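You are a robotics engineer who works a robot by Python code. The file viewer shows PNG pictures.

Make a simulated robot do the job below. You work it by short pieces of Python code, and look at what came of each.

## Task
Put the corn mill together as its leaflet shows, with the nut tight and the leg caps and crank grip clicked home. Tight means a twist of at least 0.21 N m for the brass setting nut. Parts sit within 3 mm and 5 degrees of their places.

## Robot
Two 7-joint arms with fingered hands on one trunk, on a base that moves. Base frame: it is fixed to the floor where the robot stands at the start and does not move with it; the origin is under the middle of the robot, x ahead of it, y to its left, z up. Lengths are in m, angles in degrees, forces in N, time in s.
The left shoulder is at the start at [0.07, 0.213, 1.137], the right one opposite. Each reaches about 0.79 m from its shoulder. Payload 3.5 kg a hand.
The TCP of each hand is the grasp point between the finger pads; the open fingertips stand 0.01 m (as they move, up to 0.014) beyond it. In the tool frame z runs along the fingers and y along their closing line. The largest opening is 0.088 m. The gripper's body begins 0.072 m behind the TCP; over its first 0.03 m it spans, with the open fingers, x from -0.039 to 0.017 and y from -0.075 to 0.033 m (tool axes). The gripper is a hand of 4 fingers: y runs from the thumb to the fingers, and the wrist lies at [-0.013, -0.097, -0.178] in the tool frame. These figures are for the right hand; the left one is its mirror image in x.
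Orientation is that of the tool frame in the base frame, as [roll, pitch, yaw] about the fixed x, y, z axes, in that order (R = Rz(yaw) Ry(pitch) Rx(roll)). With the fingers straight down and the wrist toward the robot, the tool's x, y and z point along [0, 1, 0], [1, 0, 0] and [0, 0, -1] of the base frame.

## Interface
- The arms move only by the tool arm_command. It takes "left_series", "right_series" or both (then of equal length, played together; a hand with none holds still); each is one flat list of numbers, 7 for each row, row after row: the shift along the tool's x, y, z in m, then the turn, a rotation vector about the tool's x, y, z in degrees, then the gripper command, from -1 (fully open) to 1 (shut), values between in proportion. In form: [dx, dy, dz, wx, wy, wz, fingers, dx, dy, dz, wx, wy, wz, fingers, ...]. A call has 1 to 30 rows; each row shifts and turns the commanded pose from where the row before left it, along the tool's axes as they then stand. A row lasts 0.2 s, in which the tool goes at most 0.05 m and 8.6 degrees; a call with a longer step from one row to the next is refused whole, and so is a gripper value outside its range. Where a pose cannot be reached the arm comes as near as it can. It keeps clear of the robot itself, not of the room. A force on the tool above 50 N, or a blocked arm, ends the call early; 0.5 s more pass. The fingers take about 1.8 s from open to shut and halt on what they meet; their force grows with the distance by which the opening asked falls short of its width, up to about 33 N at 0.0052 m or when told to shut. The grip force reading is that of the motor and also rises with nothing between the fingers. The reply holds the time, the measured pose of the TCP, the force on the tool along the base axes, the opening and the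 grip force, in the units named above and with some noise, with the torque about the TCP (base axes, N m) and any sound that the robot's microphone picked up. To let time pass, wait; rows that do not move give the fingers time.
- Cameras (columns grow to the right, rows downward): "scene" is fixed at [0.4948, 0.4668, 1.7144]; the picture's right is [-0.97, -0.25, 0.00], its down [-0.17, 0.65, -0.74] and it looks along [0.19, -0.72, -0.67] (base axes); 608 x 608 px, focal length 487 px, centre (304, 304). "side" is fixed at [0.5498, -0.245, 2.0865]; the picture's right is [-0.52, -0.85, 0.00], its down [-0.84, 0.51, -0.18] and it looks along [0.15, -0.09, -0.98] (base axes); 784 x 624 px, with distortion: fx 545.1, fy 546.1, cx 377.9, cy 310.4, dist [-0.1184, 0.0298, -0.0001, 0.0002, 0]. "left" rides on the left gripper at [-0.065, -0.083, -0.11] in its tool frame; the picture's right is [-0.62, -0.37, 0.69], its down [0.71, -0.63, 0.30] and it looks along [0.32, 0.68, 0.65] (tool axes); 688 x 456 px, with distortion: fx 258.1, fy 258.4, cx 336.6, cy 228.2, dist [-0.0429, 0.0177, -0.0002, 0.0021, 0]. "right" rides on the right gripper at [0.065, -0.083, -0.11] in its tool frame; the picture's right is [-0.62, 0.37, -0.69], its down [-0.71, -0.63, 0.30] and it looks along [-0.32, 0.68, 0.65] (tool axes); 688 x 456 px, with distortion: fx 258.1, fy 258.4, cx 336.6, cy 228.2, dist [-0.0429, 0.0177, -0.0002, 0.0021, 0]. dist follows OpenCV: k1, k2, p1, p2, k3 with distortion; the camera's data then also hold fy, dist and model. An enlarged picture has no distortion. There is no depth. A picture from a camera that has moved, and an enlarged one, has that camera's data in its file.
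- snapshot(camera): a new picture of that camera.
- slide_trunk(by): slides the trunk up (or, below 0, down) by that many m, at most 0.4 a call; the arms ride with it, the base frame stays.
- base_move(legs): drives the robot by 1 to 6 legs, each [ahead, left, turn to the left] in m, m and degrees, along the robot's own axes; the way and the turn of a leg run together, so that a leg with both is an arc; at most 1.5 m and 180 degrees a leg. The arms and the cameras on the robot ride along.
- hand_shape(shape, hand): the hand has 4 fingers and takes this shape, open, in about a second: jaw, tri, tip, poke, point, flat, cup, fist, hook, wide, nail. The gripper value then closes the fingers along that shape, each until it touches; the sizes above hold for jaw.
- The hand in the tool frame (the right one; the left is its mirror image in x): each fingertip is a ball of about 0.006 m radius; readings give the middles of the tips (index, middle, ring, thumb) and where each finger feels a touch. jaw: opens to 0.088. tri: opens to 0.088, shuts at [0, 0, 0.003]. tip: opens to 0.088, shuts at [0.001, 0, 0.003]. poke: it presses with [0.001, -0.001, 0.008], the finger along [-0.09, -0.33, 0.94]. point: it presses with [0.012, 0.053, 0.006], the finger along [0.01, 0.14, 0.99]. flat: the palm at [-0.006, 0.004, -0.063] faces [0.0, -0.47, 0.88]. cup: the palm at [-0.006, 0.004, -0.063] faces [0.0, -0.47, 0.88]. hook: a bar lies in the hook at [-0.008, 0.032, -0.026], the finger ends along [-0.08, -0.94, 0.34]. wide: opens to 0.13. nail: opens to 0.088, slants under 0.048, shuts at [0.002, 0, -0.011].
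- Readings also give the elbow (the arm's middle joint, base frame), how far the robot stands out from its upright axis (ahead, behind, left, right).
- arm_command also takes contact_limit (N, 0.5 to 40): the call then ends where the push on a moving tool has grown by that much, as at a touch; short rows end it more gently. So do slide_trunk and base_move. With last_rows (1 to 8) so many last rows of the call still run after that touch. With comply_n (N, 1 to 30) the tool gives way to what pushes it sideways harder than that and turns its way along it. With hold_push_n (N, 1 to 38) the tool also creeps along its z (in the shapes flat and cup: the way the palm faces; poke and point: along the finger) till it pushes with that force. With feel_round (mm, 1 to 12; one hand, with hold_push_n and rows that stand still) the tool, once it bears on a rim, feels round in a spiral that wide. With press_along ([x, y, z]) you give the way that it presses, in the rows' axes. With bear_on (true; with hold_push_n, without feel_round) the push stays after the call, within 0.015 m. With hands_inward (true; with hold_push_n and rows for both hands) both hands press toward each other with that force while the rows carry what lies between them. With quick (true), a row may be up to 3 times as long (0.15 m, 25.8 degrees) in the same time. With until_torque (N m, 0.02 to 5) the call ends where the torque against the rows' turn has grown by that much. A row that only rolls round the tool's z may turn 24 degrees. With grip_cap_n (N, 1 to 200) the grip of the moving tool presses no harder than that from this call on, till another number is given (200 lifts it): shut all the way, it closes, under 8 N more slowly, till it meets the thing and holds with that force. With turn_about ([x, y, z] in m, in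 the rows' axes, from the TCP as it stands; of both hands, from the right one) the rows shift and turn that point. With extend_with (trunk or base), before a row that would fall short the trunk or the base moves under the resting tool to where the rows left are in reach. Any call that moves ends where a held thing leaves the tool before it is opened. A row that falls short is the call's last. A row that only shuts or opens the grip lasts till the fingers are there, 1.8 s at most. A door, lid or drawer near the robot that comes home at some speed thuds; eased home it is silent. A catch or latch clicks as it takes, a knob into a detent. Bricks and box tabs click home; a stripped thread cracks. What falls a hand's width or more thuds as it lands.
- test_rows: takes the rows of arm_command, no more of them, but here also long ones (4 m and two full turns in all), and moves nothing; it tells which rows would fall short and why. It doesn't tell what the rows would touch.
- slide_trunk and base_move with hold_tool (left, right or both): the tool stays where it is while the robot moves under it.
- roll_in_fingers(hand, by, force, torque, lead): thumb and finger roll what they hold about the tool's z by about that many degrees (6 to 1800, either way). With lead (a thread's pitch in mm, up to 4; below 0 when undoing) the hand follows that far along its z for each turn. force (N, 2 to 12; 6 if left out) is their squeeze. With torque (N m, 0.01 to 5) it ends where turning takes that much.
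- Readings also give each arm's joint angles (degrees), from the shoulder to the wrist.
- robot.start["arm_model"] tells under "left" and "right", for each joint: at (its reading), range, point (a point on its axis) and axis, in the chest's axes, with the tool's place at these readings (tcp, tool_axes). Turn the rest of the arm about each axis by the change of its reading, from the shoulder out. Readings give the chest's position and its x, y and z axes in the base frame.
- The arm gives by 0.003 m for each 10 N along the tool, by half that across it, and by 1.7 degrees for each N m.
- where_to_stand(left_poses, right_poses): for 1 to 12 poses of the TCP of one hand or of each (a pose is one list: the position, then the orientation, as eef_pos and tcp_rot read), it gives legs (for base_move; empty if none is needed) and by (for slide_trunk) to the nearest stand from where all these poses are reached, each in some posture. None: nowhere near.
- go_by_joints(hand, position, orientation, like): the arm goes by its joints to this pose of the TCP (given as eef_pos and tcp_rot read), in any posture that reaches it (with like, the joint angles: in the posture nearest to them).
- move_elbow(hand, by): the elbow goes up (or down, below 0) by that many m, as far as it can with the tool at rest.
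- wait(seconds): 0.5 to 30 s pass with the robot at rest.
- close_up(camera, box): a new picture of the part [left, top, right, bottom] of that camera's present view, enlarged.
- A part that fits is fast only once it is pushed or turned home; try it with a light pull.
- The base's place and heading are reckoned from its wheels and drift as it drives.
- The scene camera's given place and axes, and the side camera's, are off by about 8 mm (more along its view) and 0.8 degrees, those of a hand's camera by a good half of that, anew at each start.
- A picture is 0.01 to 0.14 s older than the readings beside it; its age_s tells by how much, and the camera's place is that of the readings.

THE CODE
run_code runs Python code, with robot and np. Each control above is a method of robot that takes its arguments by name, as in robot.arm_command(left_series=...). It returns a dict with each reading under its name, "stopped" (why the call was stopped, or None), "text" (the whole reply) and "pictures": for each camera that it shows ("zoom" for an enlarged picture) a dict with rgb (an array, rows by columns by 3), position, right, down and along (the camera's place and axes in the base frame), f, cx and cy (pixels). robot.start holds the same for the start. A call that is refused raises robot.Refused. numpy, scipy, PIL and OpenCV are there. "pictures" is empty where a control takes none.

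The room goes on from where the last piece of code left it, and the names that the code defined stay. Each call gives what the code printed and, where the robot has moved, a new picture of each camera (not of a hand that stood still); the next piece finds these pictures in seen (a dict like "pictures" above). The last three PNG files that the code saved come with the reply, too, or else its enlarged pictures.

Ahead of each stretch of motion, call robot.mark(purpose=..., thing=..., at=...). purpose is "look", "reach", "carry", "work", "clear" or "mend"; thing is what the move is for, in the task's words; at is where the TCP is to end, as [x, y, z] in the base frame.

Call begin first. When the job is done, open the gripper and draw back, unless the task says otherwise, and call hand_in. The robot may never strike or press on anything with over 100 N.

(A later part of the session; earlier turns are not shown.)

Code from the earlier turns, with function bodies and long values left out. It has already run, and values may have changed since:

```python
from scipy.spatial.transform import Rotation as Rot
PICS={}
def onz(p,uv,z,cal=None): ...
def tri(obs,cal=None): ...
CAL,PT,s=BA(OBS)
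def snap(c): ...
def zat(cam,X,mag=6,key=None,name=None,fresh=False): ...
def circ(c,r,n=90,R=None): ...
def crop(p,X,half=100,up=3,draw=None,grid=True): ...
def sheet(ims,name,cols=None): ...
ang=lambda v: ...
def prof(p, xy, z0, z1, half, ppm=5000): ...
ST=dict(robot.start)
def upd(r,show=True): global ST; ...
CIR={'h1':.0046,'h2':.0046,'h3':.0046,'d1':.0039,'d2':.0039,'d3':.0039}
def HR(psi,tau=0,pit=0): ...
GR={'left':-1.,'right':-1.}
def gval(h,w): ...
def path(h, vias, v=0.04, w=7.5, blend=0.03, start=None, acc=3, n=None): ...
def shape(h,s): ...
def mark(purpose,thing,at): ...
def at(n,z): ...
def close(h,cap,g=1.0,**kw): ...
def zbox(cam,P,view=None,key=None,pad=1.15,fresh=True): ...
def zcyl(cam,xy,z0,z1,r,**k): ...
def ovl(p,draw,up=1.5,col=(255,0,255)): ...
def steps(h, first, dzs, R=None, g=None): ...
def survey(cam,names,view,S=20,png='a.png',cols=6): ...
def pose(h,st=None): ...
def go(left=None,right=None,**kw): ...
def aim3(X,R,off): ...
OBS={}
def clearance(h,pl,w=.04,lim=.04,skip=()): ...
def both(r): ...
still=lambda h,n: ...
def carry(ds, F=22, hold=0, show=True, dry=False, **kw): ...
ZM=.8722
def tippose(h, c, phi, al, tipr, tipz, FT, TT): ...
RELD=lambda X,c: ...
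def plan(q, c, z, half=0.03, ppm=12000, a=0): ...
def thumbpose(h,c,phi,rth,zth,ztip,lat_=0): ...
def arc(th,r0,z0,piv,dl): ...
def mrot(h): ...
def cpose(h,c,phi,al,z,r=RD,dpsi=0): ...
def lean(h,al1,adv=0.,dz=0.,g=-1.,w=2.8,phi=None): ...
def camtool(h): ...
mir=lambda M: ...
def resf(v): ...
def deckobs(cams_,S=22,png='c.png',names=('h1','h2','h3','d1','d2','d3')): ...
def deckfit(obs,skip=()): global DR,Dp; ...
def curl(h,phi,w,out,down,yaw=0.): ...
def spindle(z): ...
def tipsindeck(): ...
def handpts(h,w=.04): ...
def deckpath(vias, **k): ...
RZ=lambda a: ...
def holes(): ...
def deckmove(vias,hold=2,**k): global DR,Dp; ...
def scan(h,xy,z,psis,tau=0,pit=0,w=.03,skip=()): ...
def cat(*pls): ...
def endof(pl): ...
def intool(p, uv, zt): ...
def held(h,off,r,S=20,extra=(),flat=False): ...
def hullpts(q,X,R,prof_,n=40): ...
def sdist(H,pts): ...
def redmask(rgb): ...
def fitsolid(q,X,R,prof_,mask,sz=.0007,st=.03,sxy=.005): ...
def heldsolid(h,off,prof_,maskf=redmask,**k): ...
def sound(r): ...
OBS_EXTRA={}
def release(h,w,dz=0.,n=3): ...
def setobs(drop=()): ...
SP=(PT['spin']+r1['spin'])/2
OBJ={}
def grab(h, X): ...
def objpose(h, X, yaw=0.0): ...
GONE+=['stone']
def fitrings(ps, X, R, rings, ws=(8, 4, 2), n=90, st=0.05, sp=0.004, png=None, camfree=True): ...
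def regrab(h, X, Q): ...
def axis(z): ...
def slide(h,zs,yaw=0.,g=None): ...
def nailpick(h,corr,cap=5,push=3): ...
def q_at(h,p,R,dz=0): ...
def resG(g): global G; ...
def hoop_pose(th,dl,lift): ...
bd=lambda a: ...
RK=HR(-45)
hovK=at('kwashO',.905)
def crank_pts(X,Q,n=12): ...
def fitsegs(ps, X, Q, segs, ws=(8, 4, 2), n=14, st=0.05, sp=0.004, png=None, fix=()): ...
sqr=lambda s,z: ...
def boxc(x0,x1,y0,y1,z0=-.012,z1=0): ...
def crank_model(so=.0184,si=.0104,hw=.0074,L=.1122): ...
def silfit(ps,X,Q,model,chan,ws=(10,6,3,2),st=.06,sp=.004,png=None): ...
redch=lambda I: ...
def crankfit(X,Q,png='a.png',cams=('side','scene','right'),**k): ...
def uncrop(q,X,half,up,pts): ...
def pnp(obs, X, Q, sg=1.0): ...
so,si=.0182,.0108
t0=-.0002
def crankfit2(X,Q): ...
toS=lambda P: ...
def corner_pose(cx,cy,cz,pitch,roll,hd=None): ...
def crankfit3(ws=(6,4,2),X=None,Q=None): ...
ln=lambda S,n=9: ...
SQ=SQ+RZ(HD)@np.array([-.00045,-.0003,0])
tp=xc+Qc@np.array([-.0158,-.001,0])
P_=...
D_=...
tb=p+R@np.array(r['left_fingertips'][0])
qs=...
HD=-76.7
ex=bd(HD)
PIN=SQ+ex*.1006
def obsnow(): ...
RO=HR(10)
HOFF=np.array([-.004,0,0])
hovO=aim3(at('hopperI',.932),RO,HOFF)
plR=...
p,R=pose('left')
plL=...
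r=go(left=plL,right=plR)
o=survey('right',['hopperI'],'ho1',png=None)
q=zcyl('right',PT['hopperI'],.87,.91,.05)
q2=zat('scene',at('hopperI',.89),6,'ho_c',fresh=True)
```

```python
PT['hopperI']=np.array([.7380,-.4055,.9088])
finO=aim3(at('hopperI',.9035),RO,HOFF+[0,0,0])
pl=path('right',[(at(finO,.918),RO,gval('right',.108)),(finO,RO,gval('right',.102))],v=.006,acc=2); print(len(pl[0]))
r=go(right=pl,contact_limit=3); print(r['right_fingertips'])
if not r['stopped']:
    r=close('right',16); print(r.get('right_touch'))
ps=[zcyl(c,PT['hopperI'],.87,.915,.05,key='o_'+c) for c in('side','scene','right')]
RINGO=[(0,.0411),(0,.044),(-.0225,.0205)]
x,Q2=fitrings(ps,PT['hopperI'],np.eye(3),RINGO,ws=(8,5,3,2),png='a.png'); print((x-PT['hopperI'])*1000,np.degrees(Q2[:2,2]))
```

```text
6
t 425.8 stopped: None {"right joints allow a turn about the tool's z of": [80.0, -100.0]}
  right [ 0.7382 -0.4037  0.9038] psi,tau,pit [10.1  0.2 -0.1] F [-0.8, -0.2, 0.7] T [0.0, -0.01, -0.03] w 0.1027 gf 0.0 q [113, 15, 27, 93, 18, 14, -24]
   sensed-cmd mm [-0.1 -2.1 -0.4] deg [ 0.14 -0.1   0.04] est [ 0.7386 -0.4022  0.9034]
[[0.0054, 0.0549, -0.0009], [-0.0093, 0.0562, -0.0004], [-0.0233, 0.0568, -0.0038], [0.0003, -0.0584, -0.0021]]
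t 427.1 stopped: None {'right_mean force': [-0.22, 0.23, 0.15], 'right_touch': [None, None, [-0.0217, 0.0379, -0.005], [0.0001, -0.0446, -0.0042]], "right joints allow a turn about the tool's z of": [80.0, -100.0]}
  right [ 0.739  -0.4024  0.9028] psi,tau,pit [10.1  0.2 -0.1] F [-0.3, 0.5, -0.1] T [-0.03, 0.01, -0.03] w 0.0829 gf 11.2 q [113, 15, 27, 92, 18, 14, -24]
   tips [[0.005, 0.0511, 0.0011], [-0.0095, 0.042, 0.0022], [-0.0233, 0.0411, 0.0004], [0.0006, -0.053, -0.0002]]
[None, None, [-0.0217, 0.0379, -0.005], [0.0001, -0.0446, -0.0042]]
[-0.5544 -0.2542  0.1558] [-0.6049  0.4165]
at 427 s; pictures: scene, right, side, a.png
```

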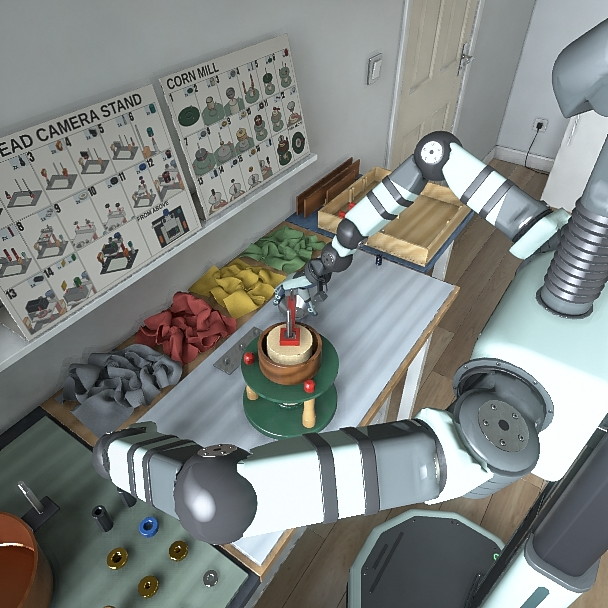

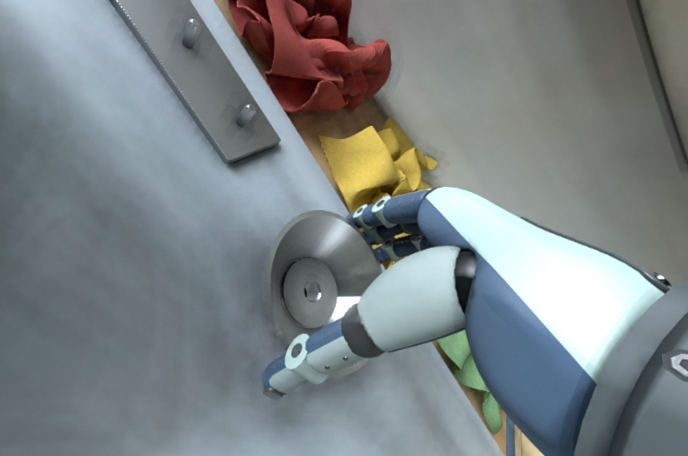

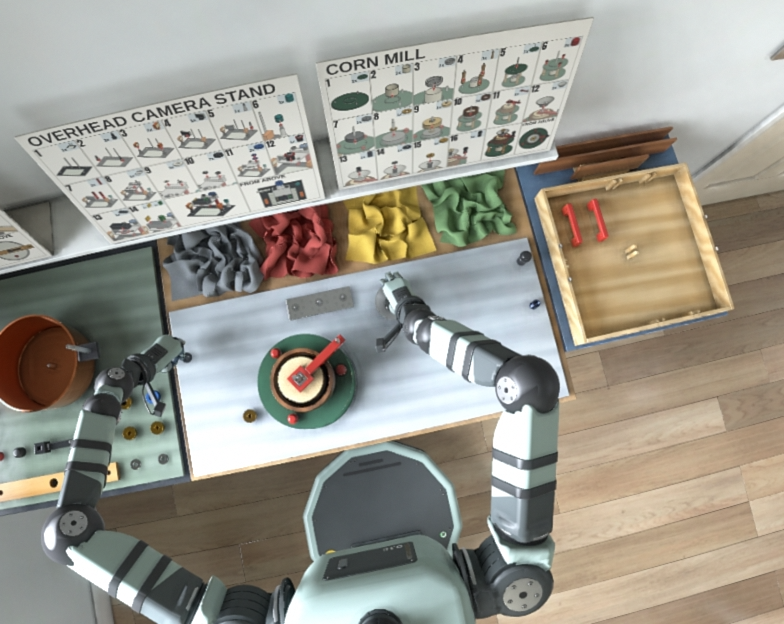

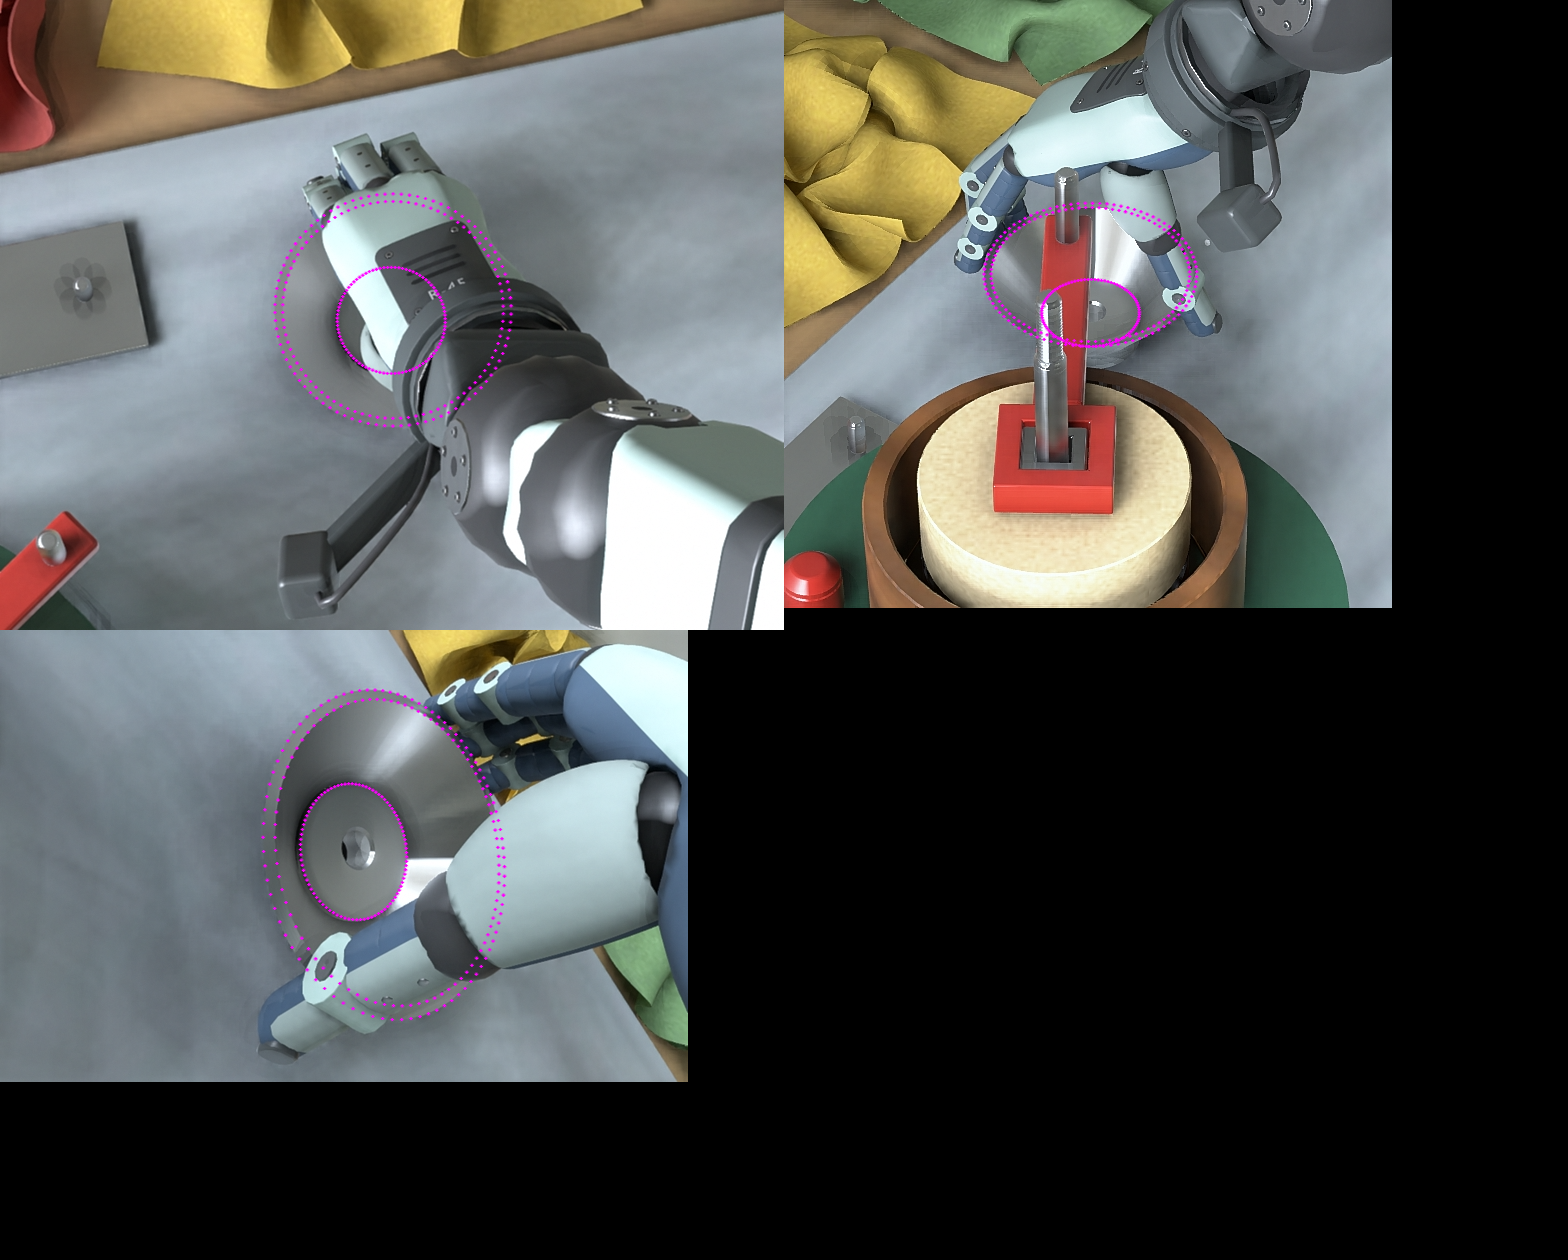

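```python
grab('right',x); GONE.append('hopper'); obsnow()
p,R=pose('right')
mark('carry','hopper',objpose('right',at(SP,1.1055))[0])
r=go(right=([(p,R,1.)]*2+[(p+[0,0,z],R,1.) for z in(.001,.003,.006)],(p,R))); print(r['right_fingertips'])
p,R=pose('right'); X=p+R@OBJ['right'][0]
ps=[zcyl(c,X,X[2]-.04,X[2]+.008,.05,key='o_'+c) for c in('side','scene','right')]
x,Q2=fitrings(ps,X,np.eye(3),RINGO,ws=(12,8,5,3,2),st=.1,png='a.png'); print((x-X)*1000,np.degrees(Q2[:2,2]))
```

```text
in tool [-3.7 -0.6 -5.6]
t 429.0 stopped: stopped in row 5 (right hand): the held thing left the tool; the commanded pose is now the measured one {"right joints allow a turn about the tool's z of": [80.0, -100.0]}
  right [ 0.7385 -0.4019  0.9115] psi,tau,pit [10.1  0.2 -0.1] F [-0.5, -0.3, 0.3] T [-0.02, -0.01, -0.03] w 0.0262 gf 15.7 q [114, 15, 28, 93, 18, 14, -24]
   sensed-cmd mm [ 0.1 -0.3  2. ] deg [ 0.11 -0.1  -0.04] est [ 0.7387 -0.4023  0.9114]
[[0.0056, 0.0164, 0.0026], [-0.009, 0.0171, 0.002], [-0.0228, 0.0335, 0.0003], [0.0022, -0.004, -0.0018]]
[-3.1178  2.236   8.9186] [ 0.1755 -4.7508]
at 429 s; pictures: scene, right, side, a.png
```

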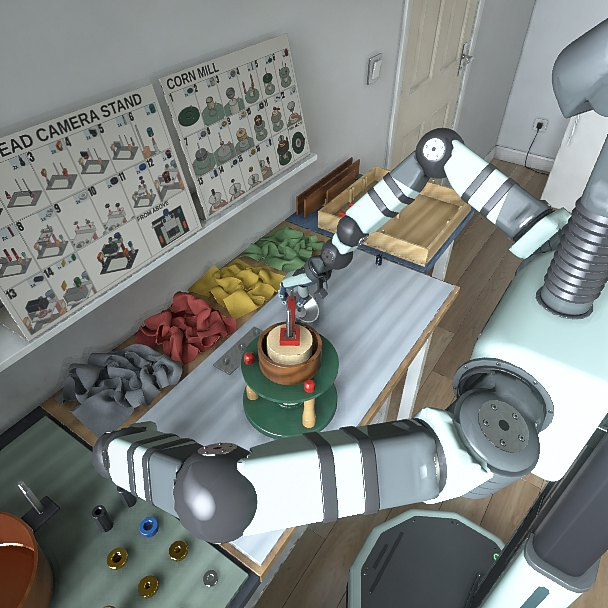

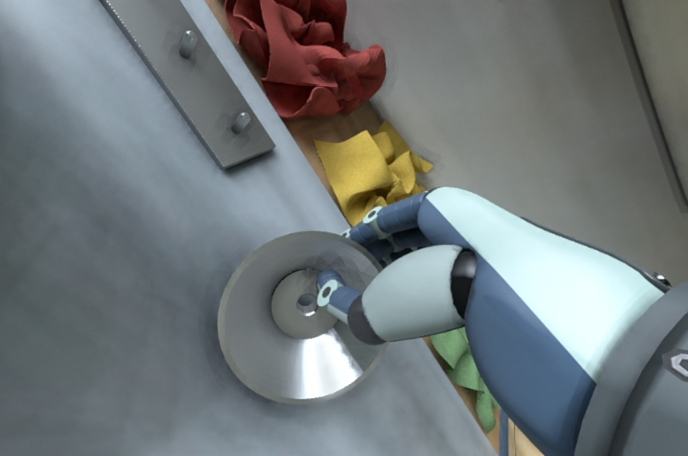

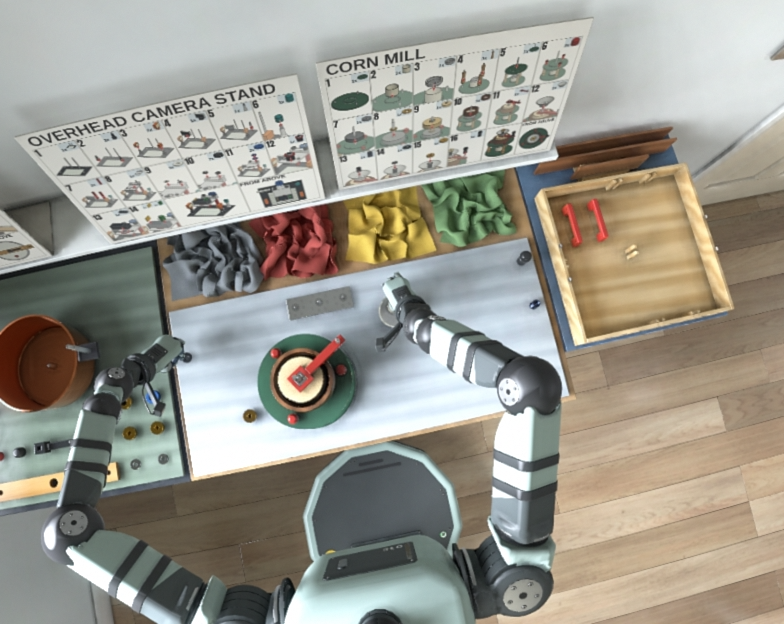

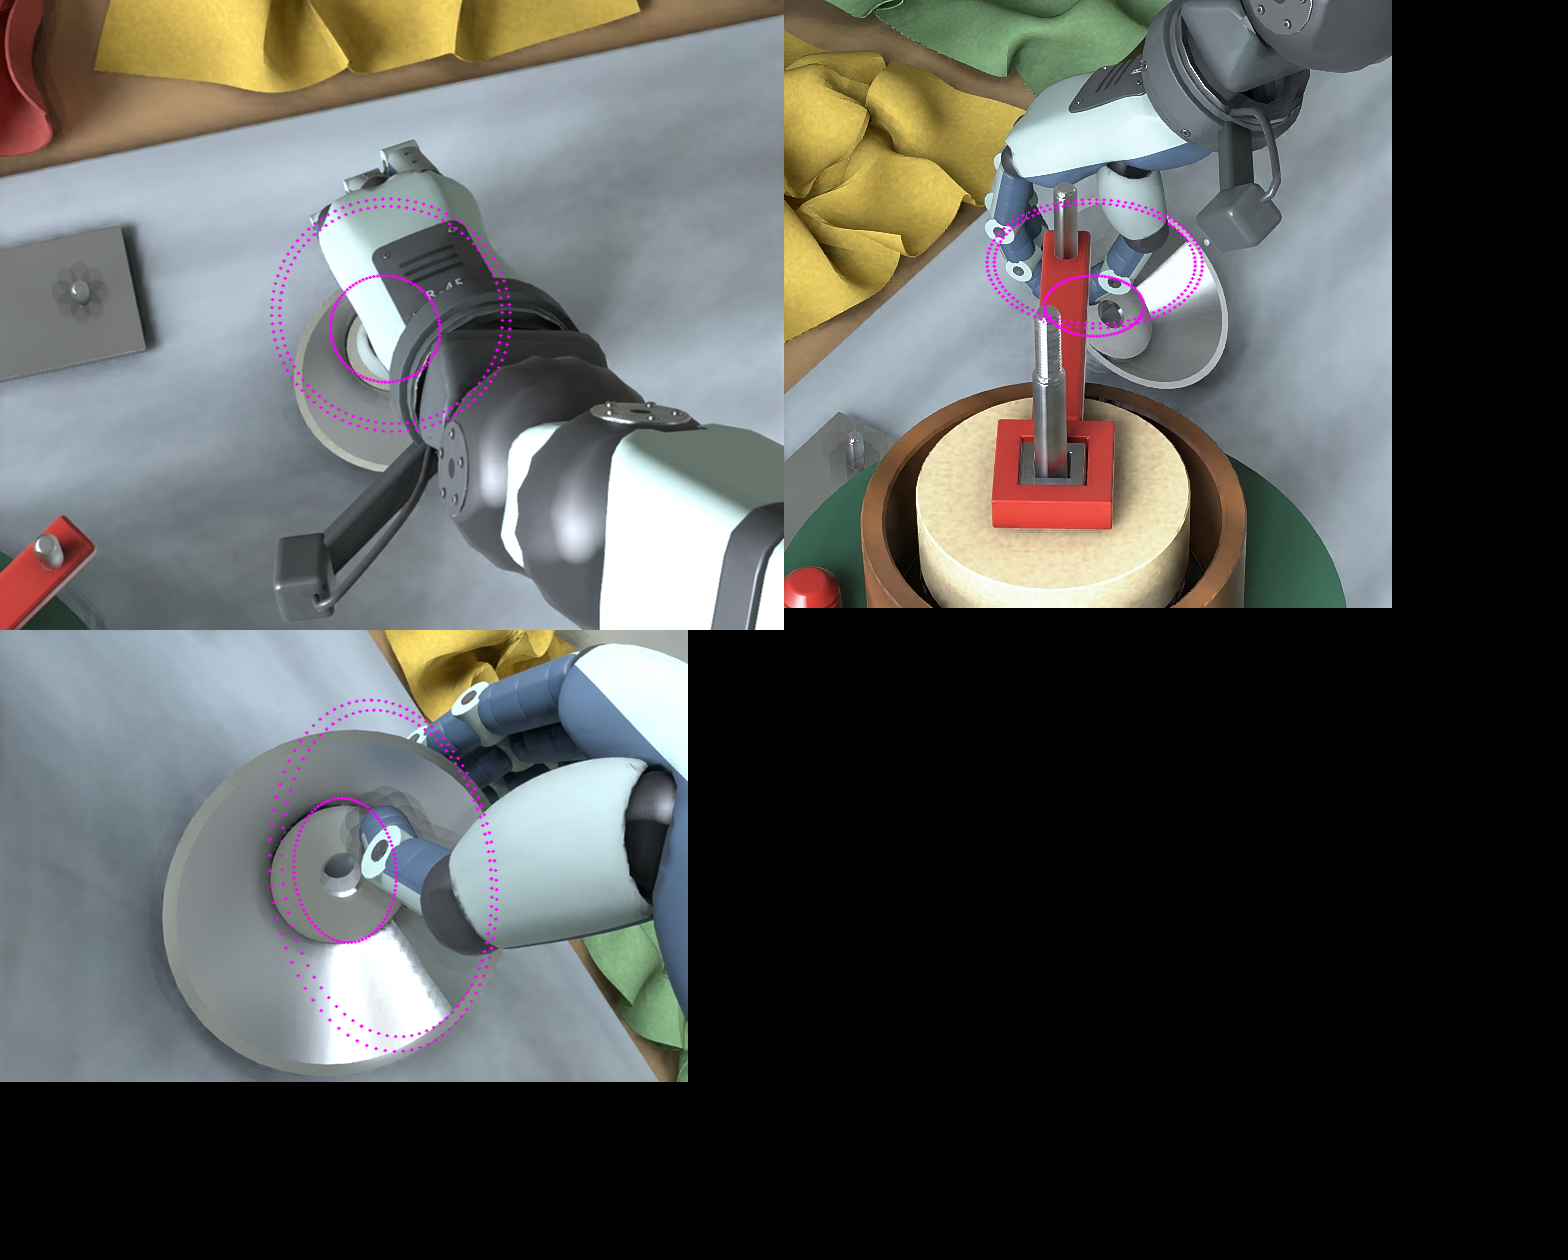

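```python
p,R=pose('right'); print(ST['right_fingertips'],ST.get('right_touch'))
qr=PICS['o_right']; qc=PICS['o_scene']; qs_=PICS['o_side']
hc=tri([(qr,(341,244)),(qc,(327,316))]); print('hole top',hc,(hc-p)@R)
Qi=Rot.from_rotvec(np.cross([0,0,1],-R[:,1])*np.radians(42)).as_matrix()
x,Q2=fitrings(ps,hc+Qi[:,2]*.0225,Qi,RINGO,ws=(20,14,8,5,3,2),st=.3,sp=.01,png='a.png'); print(x,np.degrees(np.arccos(Q2[2,2])),ang(Q2[:,2]))
ft=circ(x-Q2[:,2]*.0365,.021,72,Q2); rm=circ(x,.044,72,Q2); print('lowest foot',ft[:,2].min()-ZM,'lowest rim',rm[:,2].min()-ZM)
for t in ST['right_fingertips']:
    v=(p+R@t-x)@Q2; print(np.round([np.hypot(v[0],v[1])*1000,v[2]*1000],1))
```

```text
[[0.0056, 0.0164, 0.0026], [-0.009, 0.0171, 0.002], [-0.0228, 0.0335, 0.0003], [0.0022, -0.004, -0.0018]] [None, None, [-0.0217, 0.0379, -0.005], [0.0001, -0.0446, -0.0042]]
hole top [ 0.7275 -0.4043  0.8965] [-0.0039 -0.0106  0.0148]
[ 0.7146 -0.3994  0.9156] 39.883023774586256 157.50691913413246
lowest foot 0.001909574842252293 lowest rim 0.015175519898006362
[ 29.3 -29.6]
[ 28.2 -31.7]
[ 44.7 -42.6]
[ 15.1 -14. ]
at 429 s; pictures: a.png
```

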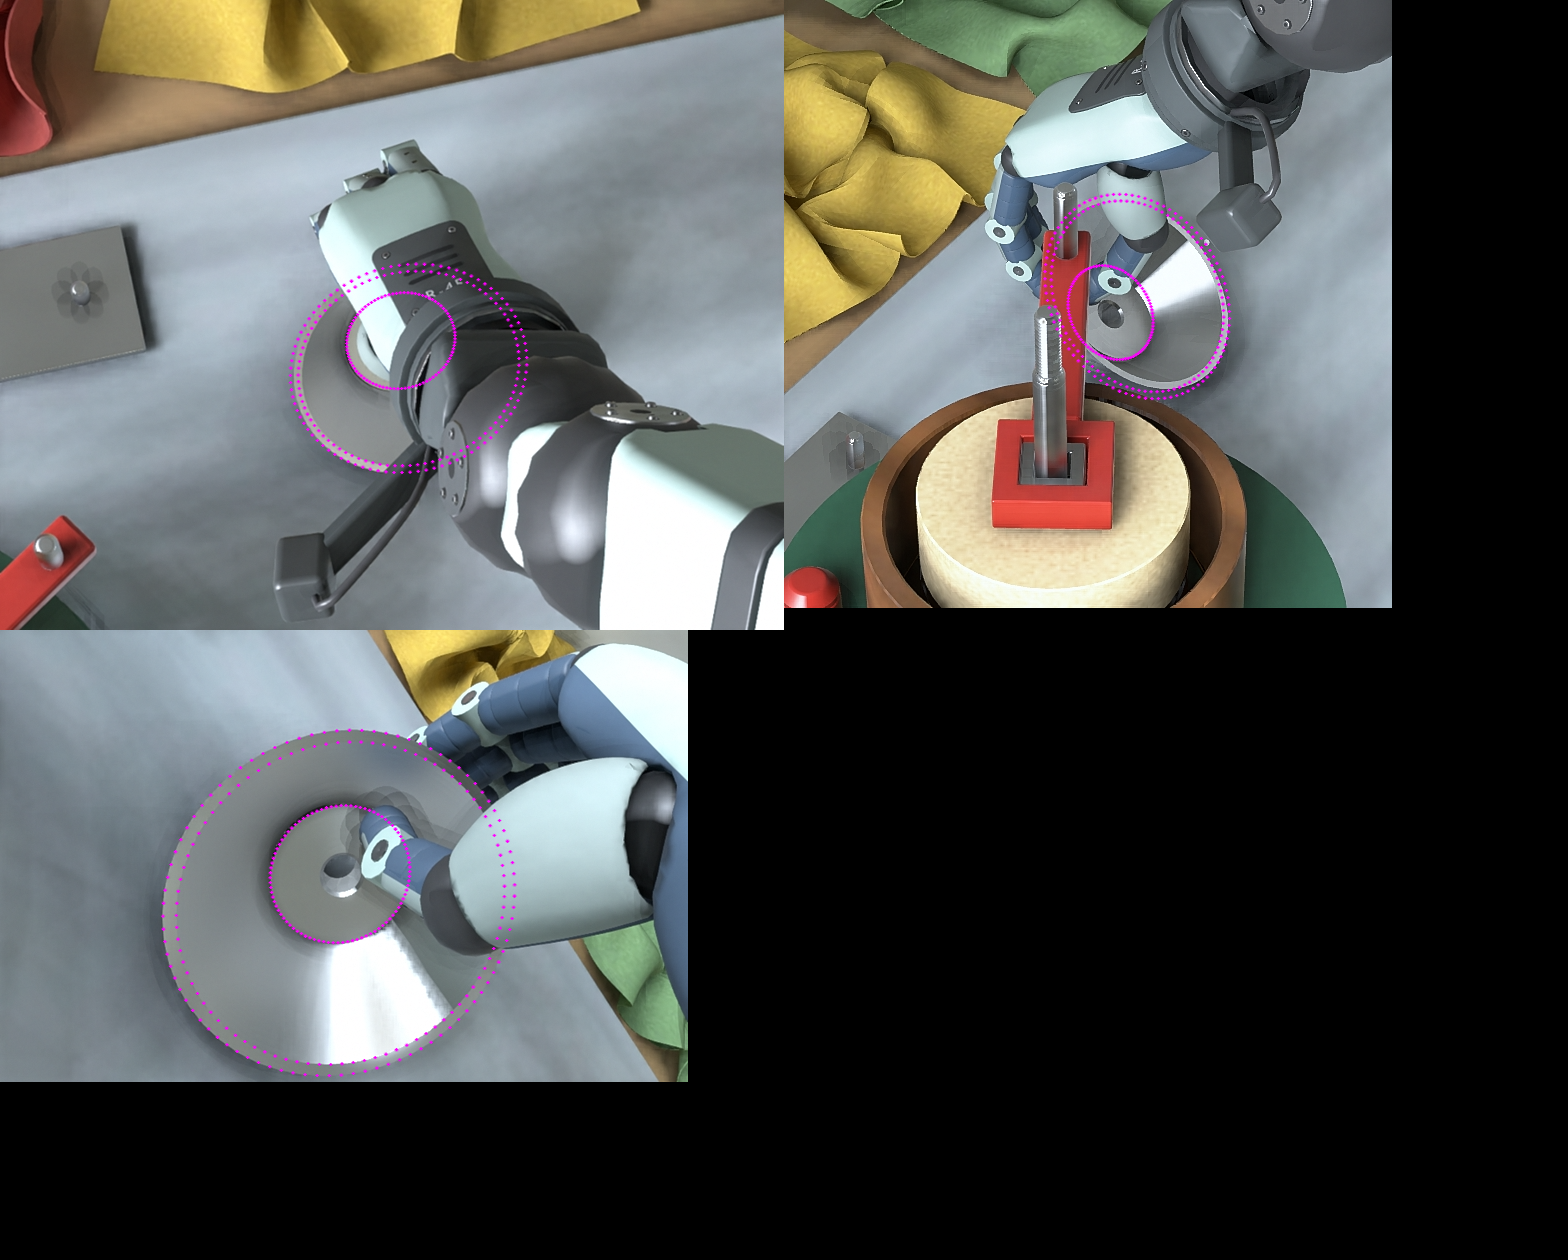

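```python
r=robot.wait(seconds=.5); upd(r,False); print(r['text'][:1500])
p,R=pose('right')
ps=[zcyl(c,x,.87,.95,.05,key='o_'+c) for c in('side','scene','right')]
x,Q2=fitrings(ps,x,Q2,RINGO,ws=(10,8,5,3,2),st=.3,sp=.01); print(x,np.degrees(np.arccos(Q2[2,2])),ang(Q2[:,2]))
sheet([crop(ps[1],x,130,3,grid=False),ps[2]['rgb']],'a.png',2)
```

```text
t: 429.8
left_eef_pos: [0.8799, 0.0641, 0.9067]
left_tcp_rot: [-179.8, -0.2, 25.4]
left_wrist_force: [-0.9, 0.3, 0.3]
left_mean force: [0.2, -0.16, 0.01]
left_wrist_torque: [-0.04, 0.0, 0.01]
left_width: 0.0
left_finger_force: 0.1
left_shape: poke
left_fingertips: [[-0.0023, -0.0031, 0.0013], [0.0083, -0.0026, -0.0391], [0.021, -0.0068, -0.0458], [-0.0052, -0.0028, -0.0339]]
left_joint angles: [107.7, 52.6, 34.9, 76.9, 12.4, -26.3, -93.4]
left_elbow: [0.6289, 0.2533, 1.258]
right_eef_pos: [0.7391, -0.4034, 0.9126]
right_tcp_rot: [179.8, -0.1, 80.4]
right_wrist_force: [2.3, -0.9, 2.4]
right_mean force: [1.0, -0.82, 1.22]
right_wrist_torque: [-0.03, -0.03, -0.01]
right_width: 0.0149
right_finger_force: 14.6
right_shape: wide
right_fingertips: [[0.0057, 0.0126, 0.0016], [-0.0094, 0.0099, 0.0014], [-0.0231, 0.028, -0.0006], [0.0022, 0.0, -0.0025]]
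right_touch: [[0.005, 0.0075, 0.002], [-0.0069, 0.0063, 0.0054], -, [0.0008, 0.0037, -0.0008]]
right_joint angles: [114.3, 15.3, 27.5, 93.2, 18.1, 13.5, -24.2]
right_elbow: [0.4617, -0.4489, 1.3164]
trunk travel left (down, up): [-0.787, 0.053]
robot x, y, heading: [0.2343, -0.0723, -20.2]
stands out: [0.646, 0.265, 0.512, 0.346]
chest position: [0.2369, -0.0694, 1.2244]
chest axes: [[0.9392, -0.3435, -0.0038], [0.3435, 0.9392, -0.001], [0.0039, -0.0004, 1.0]]
[ 0.7142 -0.3937  0.9139] 42.26878797176788 143.52803964254474
at 430 s; pictures: scene, right, side, a.png
```

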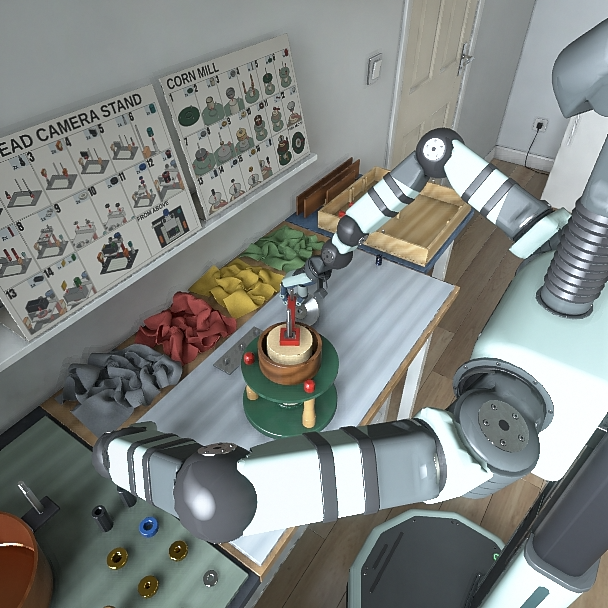

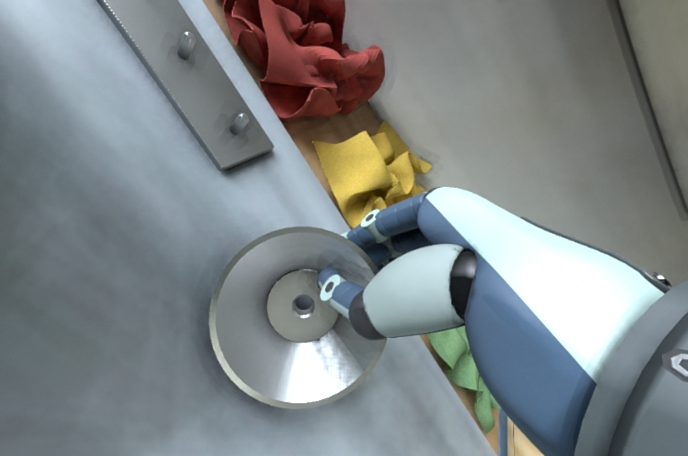

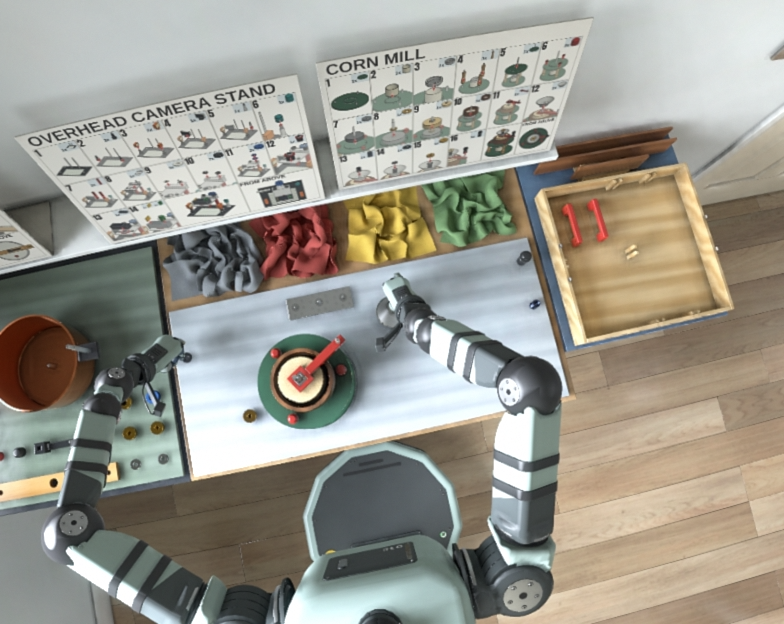

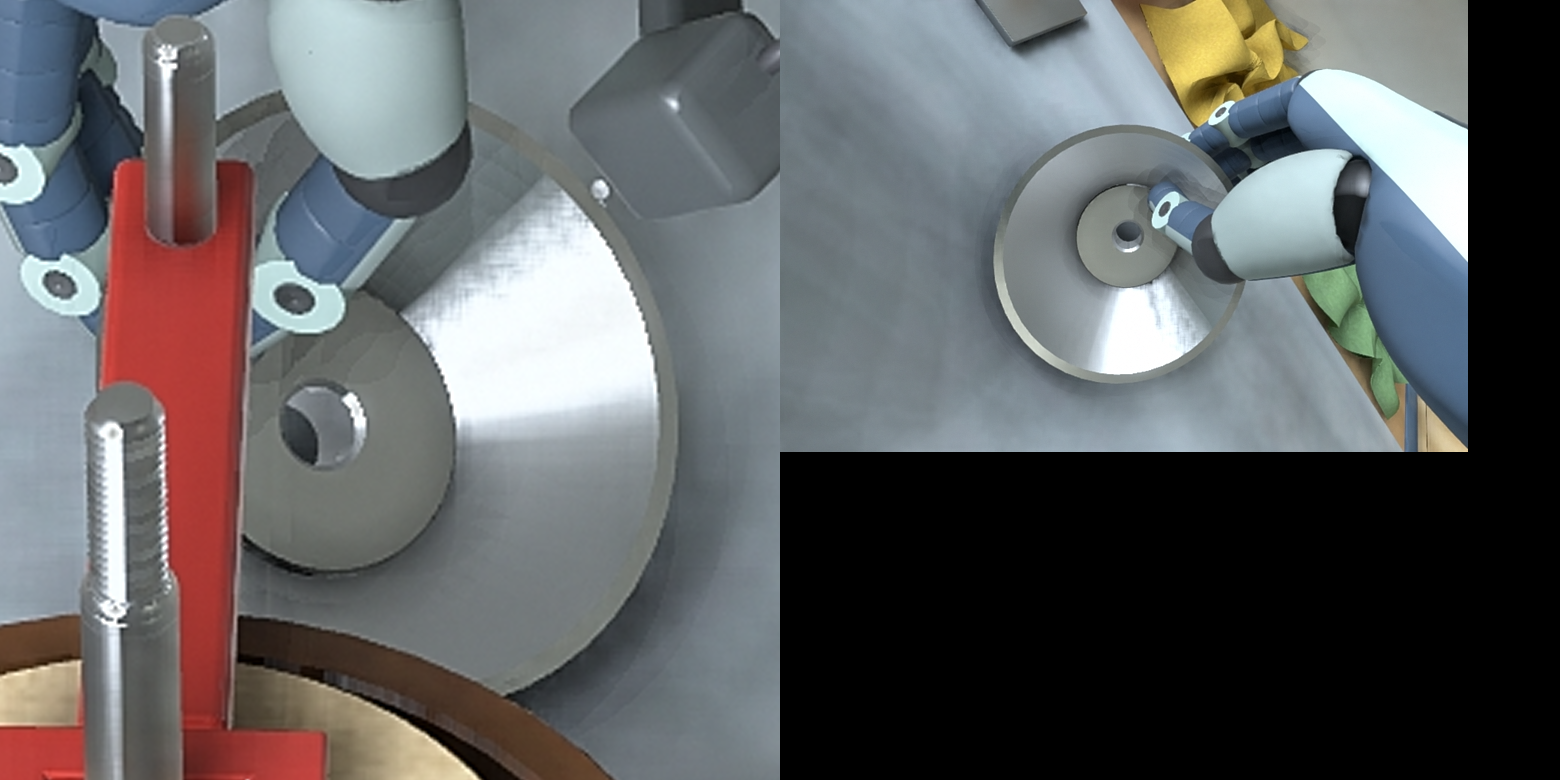

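```python
Qn=Rot.from_rotvec(np.cross([0,0,1],Q2[:,2])/np.linalg.norm(np.cross([0,0,1],Q2[:,2]))*np.arccos(Q2[2,2])).as_matrix()
regrab('right',x,Qn)
SW=np.array([(.0057,.0126,.0016,.006),(-.0094,.0099,.0014,.006),(-.0231,.028,-.0006,.006),(.0022,0,-.0025,.006),(.006,.021,-.011,.007),(-.01,.024,-.008,.007),(-.024,.04,-.012,.007),(.007,.031,-.03,.008),(-.012,.038,-.03,.008),(-.026,.048,-.035,.008),(.002,-.012,-.014,.008),(.002,-.03,-.04,.01),(.002,-.035,-.06,.016)]+[tuple(a) for a in handpts('right',.01)[-6:]])
def clr2(P,R_,S_=SW):
    Xs=P+S_[:,:3]@R_.T; out={}
    for n,(xy,rr,zt) in OBS.items():
        d=np.hypot(np.maximum(np.linalg.norm(Xs[:,:2]-xy,axis=1)-rr,0),np.maximum(Xs[:,2]-zt,0))-S_[:,3]
        if d.min()<.015: out[n]=(round(d.min(),4),int(d.argmin()))
    return out
for yaw in(0,15,30,45):
    P,R_=objpose('right',at(SP,1.1058),yaw); P2,_=objpose('right',at(SP,1.18),yaw); print(yaw,q_at('right',P,R_),q_at('right',P2,R_),clr2(P,R_))
mark('mend','hopper',objpose('right',at(SP,1.1058),20)[0])
p,R=pose('right')
r=go(right=([(p,R,1.)]*2+[(p+[0,0,z],R,1.) for z in(.001,.003,.006,.009)],(p,R)),grip_cap_n=22); print(r['right_fingertips'])
p,R=pose('right'); X=p+R@OBJ['right'][0]; Q=R@OBJ['right'][1]
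ps=[zcyl(c,X,.87,.96,.05,key='o_'+c) for c in('side','scene','right')]
x,Q2=fitrings(ps,X,Q,RINGO,ws=(14,10,8,5,3,2),st=.3,sp=.01,png='a.png'); print(x,(x-X)*1000,np.degrees(np.arccos(Q2[2,2])),ang(Q2[:,2]),'foot over mat',circ(x-Q2[:,2]*.0365,.021,72,Q2)[:,2].min()-ZM)
```

```text
0 [125, -2, 53, 76, 36, -48, 0] [133, -3, 53, 70, 39, -59, 0] {'spin': (np.float64(0.0048), 10), 'stack': (np.float64(-0.0001), 2), 'sq': (np.float64(0.0019), 1), 'hoopm': (np.float64(0.0118), 6), 'bar0': (np.float64(0.0113), 1)}
15 [124, -7, 48, 68, 33, -57, -13] [131, -9, 48, 62, 35, -68, -13] {'spin': (np.float64(0.0049), 10), 'stack': (np.float64(-0.0001), 2), 'sq': (np.float64(0.0019), 1), 'hoopm': (np.float64(0.0118), 6)}
30 [123, -13, 44, 60, 29, -66, -24] [130, -15, 43, 54, 30, -77, -24] {'spin': (np.float64(0.005), 10), 'stack': (np.float64(-0.0001), 2), 'sq': (np.float64(0.0019), 1), 'hoopm': (np.float64(0.0118), 6)}
45 None None {'spin': (np.float64(0.005), 10), 'stack': (np.float64(-0.0001), 2), 'sq': (np.float64(0.0019), 1), 'hoopm': (np.float64(0.0118), 6)}
t 431.4 stopped: None {'right_touch': [[0.0045, 0.0065, 0.0024], [-0.006, 0.0038, 0.0033], None, [0.001, 0.0023, 0.0009]], "right joints allow a turn about the tool's z of": [80.0, -110.0]}
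  right [ 0.7394 -0.4024  0.9209] psi,tau,pit [10.1  0.2 -0.1] F [0.8, 0.1, -1.6] T [0.01, -0.04, -0.01] w 0.0055 gf 21.9 q [116, 16, 28, 94, 19, 13, -24]
   sensed-cmd mm [ 0.8  0.2 -0.3] deg [ 0.1  -0.01  0.05] est [ 0.7389 -0.4023  0.9203]
[[0.004, 0.0103, 0.0032], [-0.0087, 0.0055, 0.0032], [-0.0231, 0.0129, -0.0001], [0.0025, 0.0013, -0.0014]]
[ 0.7149 -0.3882  0.9212] [ 0.4832  5.4836 -1.6262] 38.14508325336738 136.6346187564897 foot over mat 0.007348211620288536
at 431 s; pictures: scene, right, side, a.png
```

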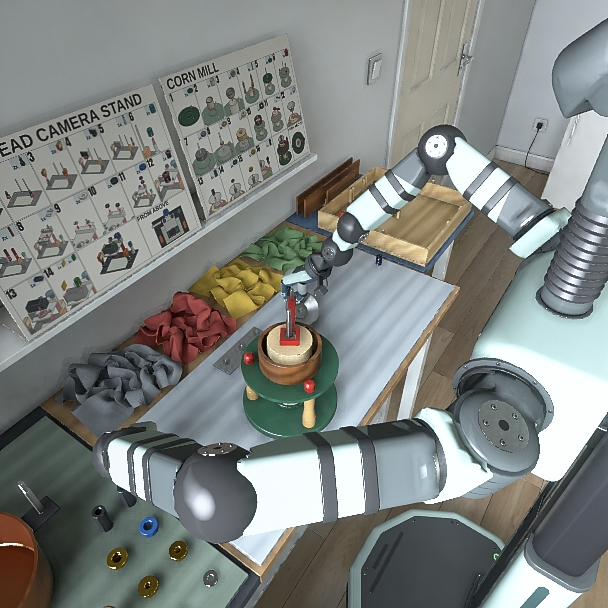

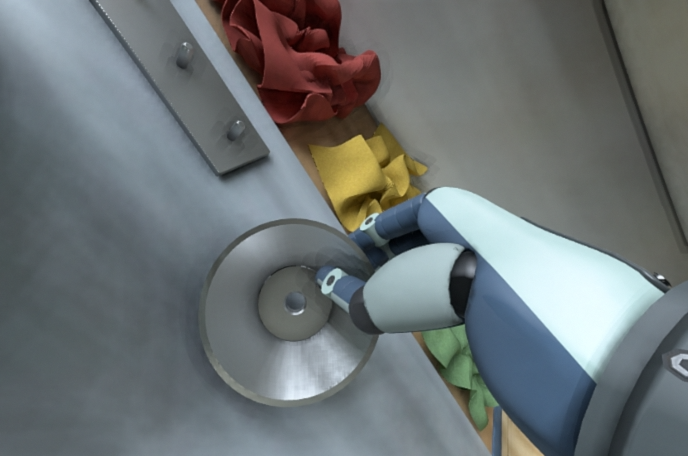

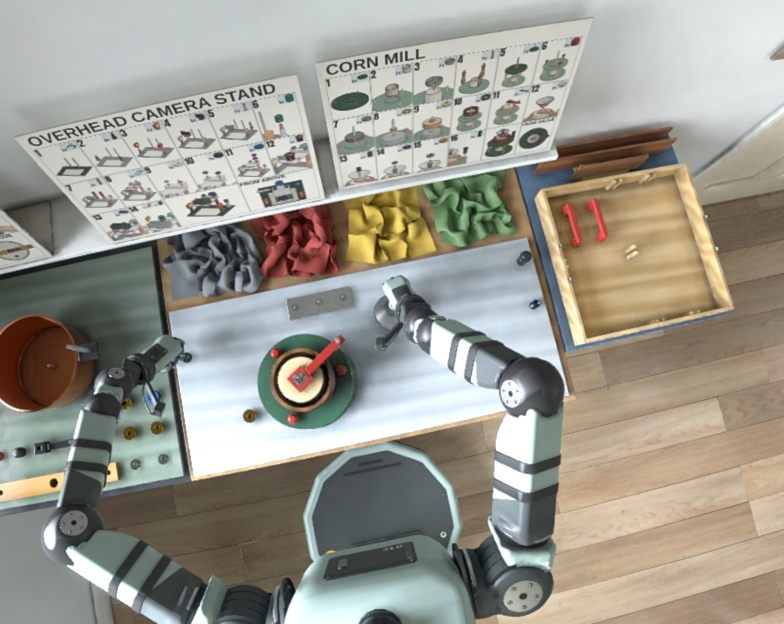

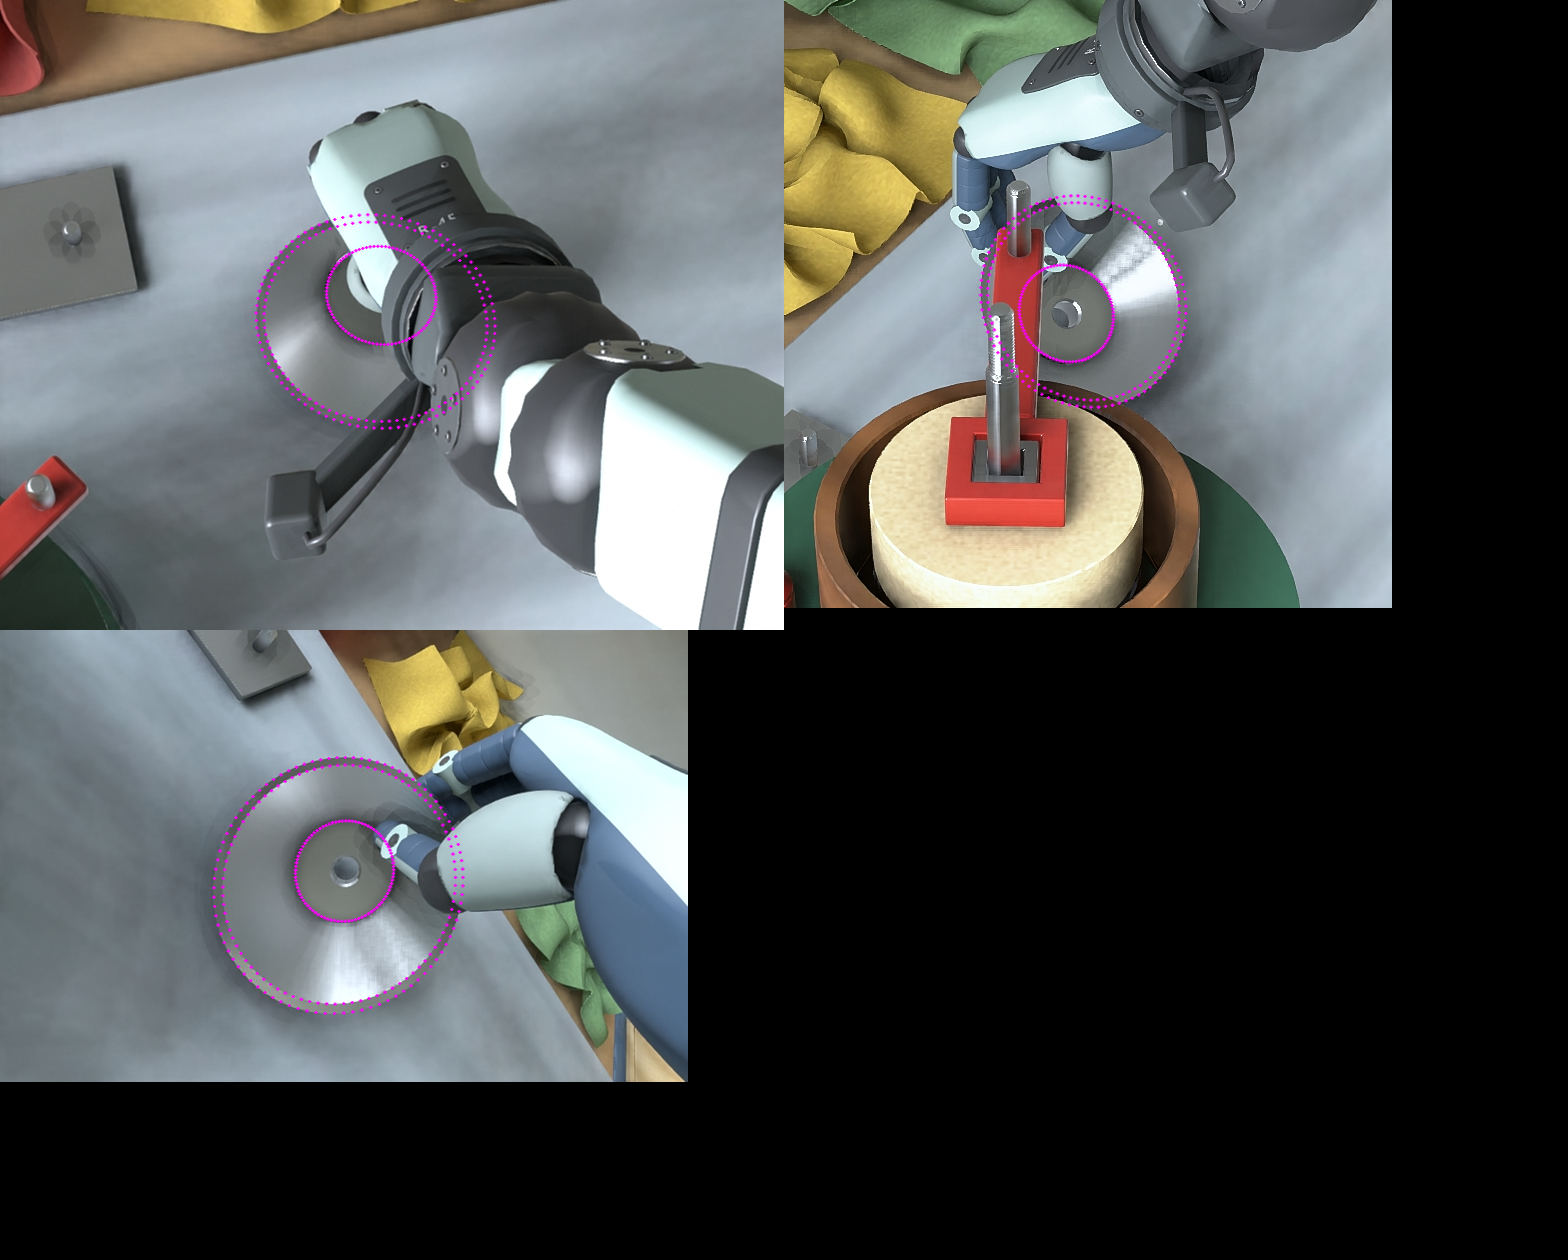

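```python
def upQ(z): 
    a=np.cross([0,0,1],z); n=np.linalg.norm(a); return Rot.from_rotvec(a/max(n,1e-9)*np.arccos(np.clip(z[2],-1,1))).as_matrix()
regrab('right',x,upQ(Q2[:,2]))
p,R=pose('right'); tgt=np.array([.718,-.395,.945])
pl=path('right',[(p+[0,0,.012],R),objpose('right',tgt,15)],v=.012,w=6,blend=.01); print(len(pl[0]),[round((P+SW[:13,:3]@R_.T)[:,2].min()-.008-ZM,3) for P,R_,g in pl[0]])
r=go(right=pl); print(r['right_fingertips'])
def hopfit(h='right',ws=(14,10,8,5,3,2),png='a.png',cams=('side','scene','right')):
    p,R=pose(h); X=p+R@OBJ[h][0]; Q=R@OBJ[h][1]
    ps=[zcyl(c,X,X[2]-.045,X[2]+.012,.05,key='o_'+c) for c in cams]
    x,Q2=fitrings(ps,X,Q,RINGO,ws=ws,st=.15,sp=.006,png=png); print('hopper',x.round(4),((x-X)*1000).round(1),'tilt',np.degrees(Q2[:2,2]).round(1)); return x,Q2,ps
x,Q2,ps=hopfit()
```

```text
10 [np.float64(0.042), np.float64(0.049), np.float64(0.048), np.float64(0.044), np.float64(0.04), np.float64(0.036), np.float64(0.033), np.float64(0.029), np.float64(0.027), np.float64(0.025)]
t 434.0 stopped: None {'right_touch': [[0.0043, 0.0083, 0.0015], [-0.0076, 0.0023, 0.003], None, [0.0003, 0.0043, 0.0003]], "right joints allow a turn about the tool's z of": [70.0, -20.0]}
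  right [ 0.739  -0.4     0.9278] psi,tau,pit [31.66 23.53 31.06] F [0.6, -0.2, -1.1] T [-0.01, 0.01, 0.01] w 0.0052 gf 22.4 q [99, 8, 26, 43, 14, -60, -33]
   sensed-cmd mm [ 0.3 -0.3 -0.8] deg [-0.14  0.18  0.03] est [ 0.7393 -0.3995  0.9272]
[[0.0026, 0.0108, 0.0033], [-0.0101, 0.0048, 0.0029], [-0.0224, 0.0108, -0.0004], [0.0019, 0.0016, -0.0007]]
hopper [ 0.7187 -0.3935  0.9435] [ 0.6  1.6 -1.3] tilt [0.6 3.6]
at 434 s; pictures: scene, right, side, a.png
```

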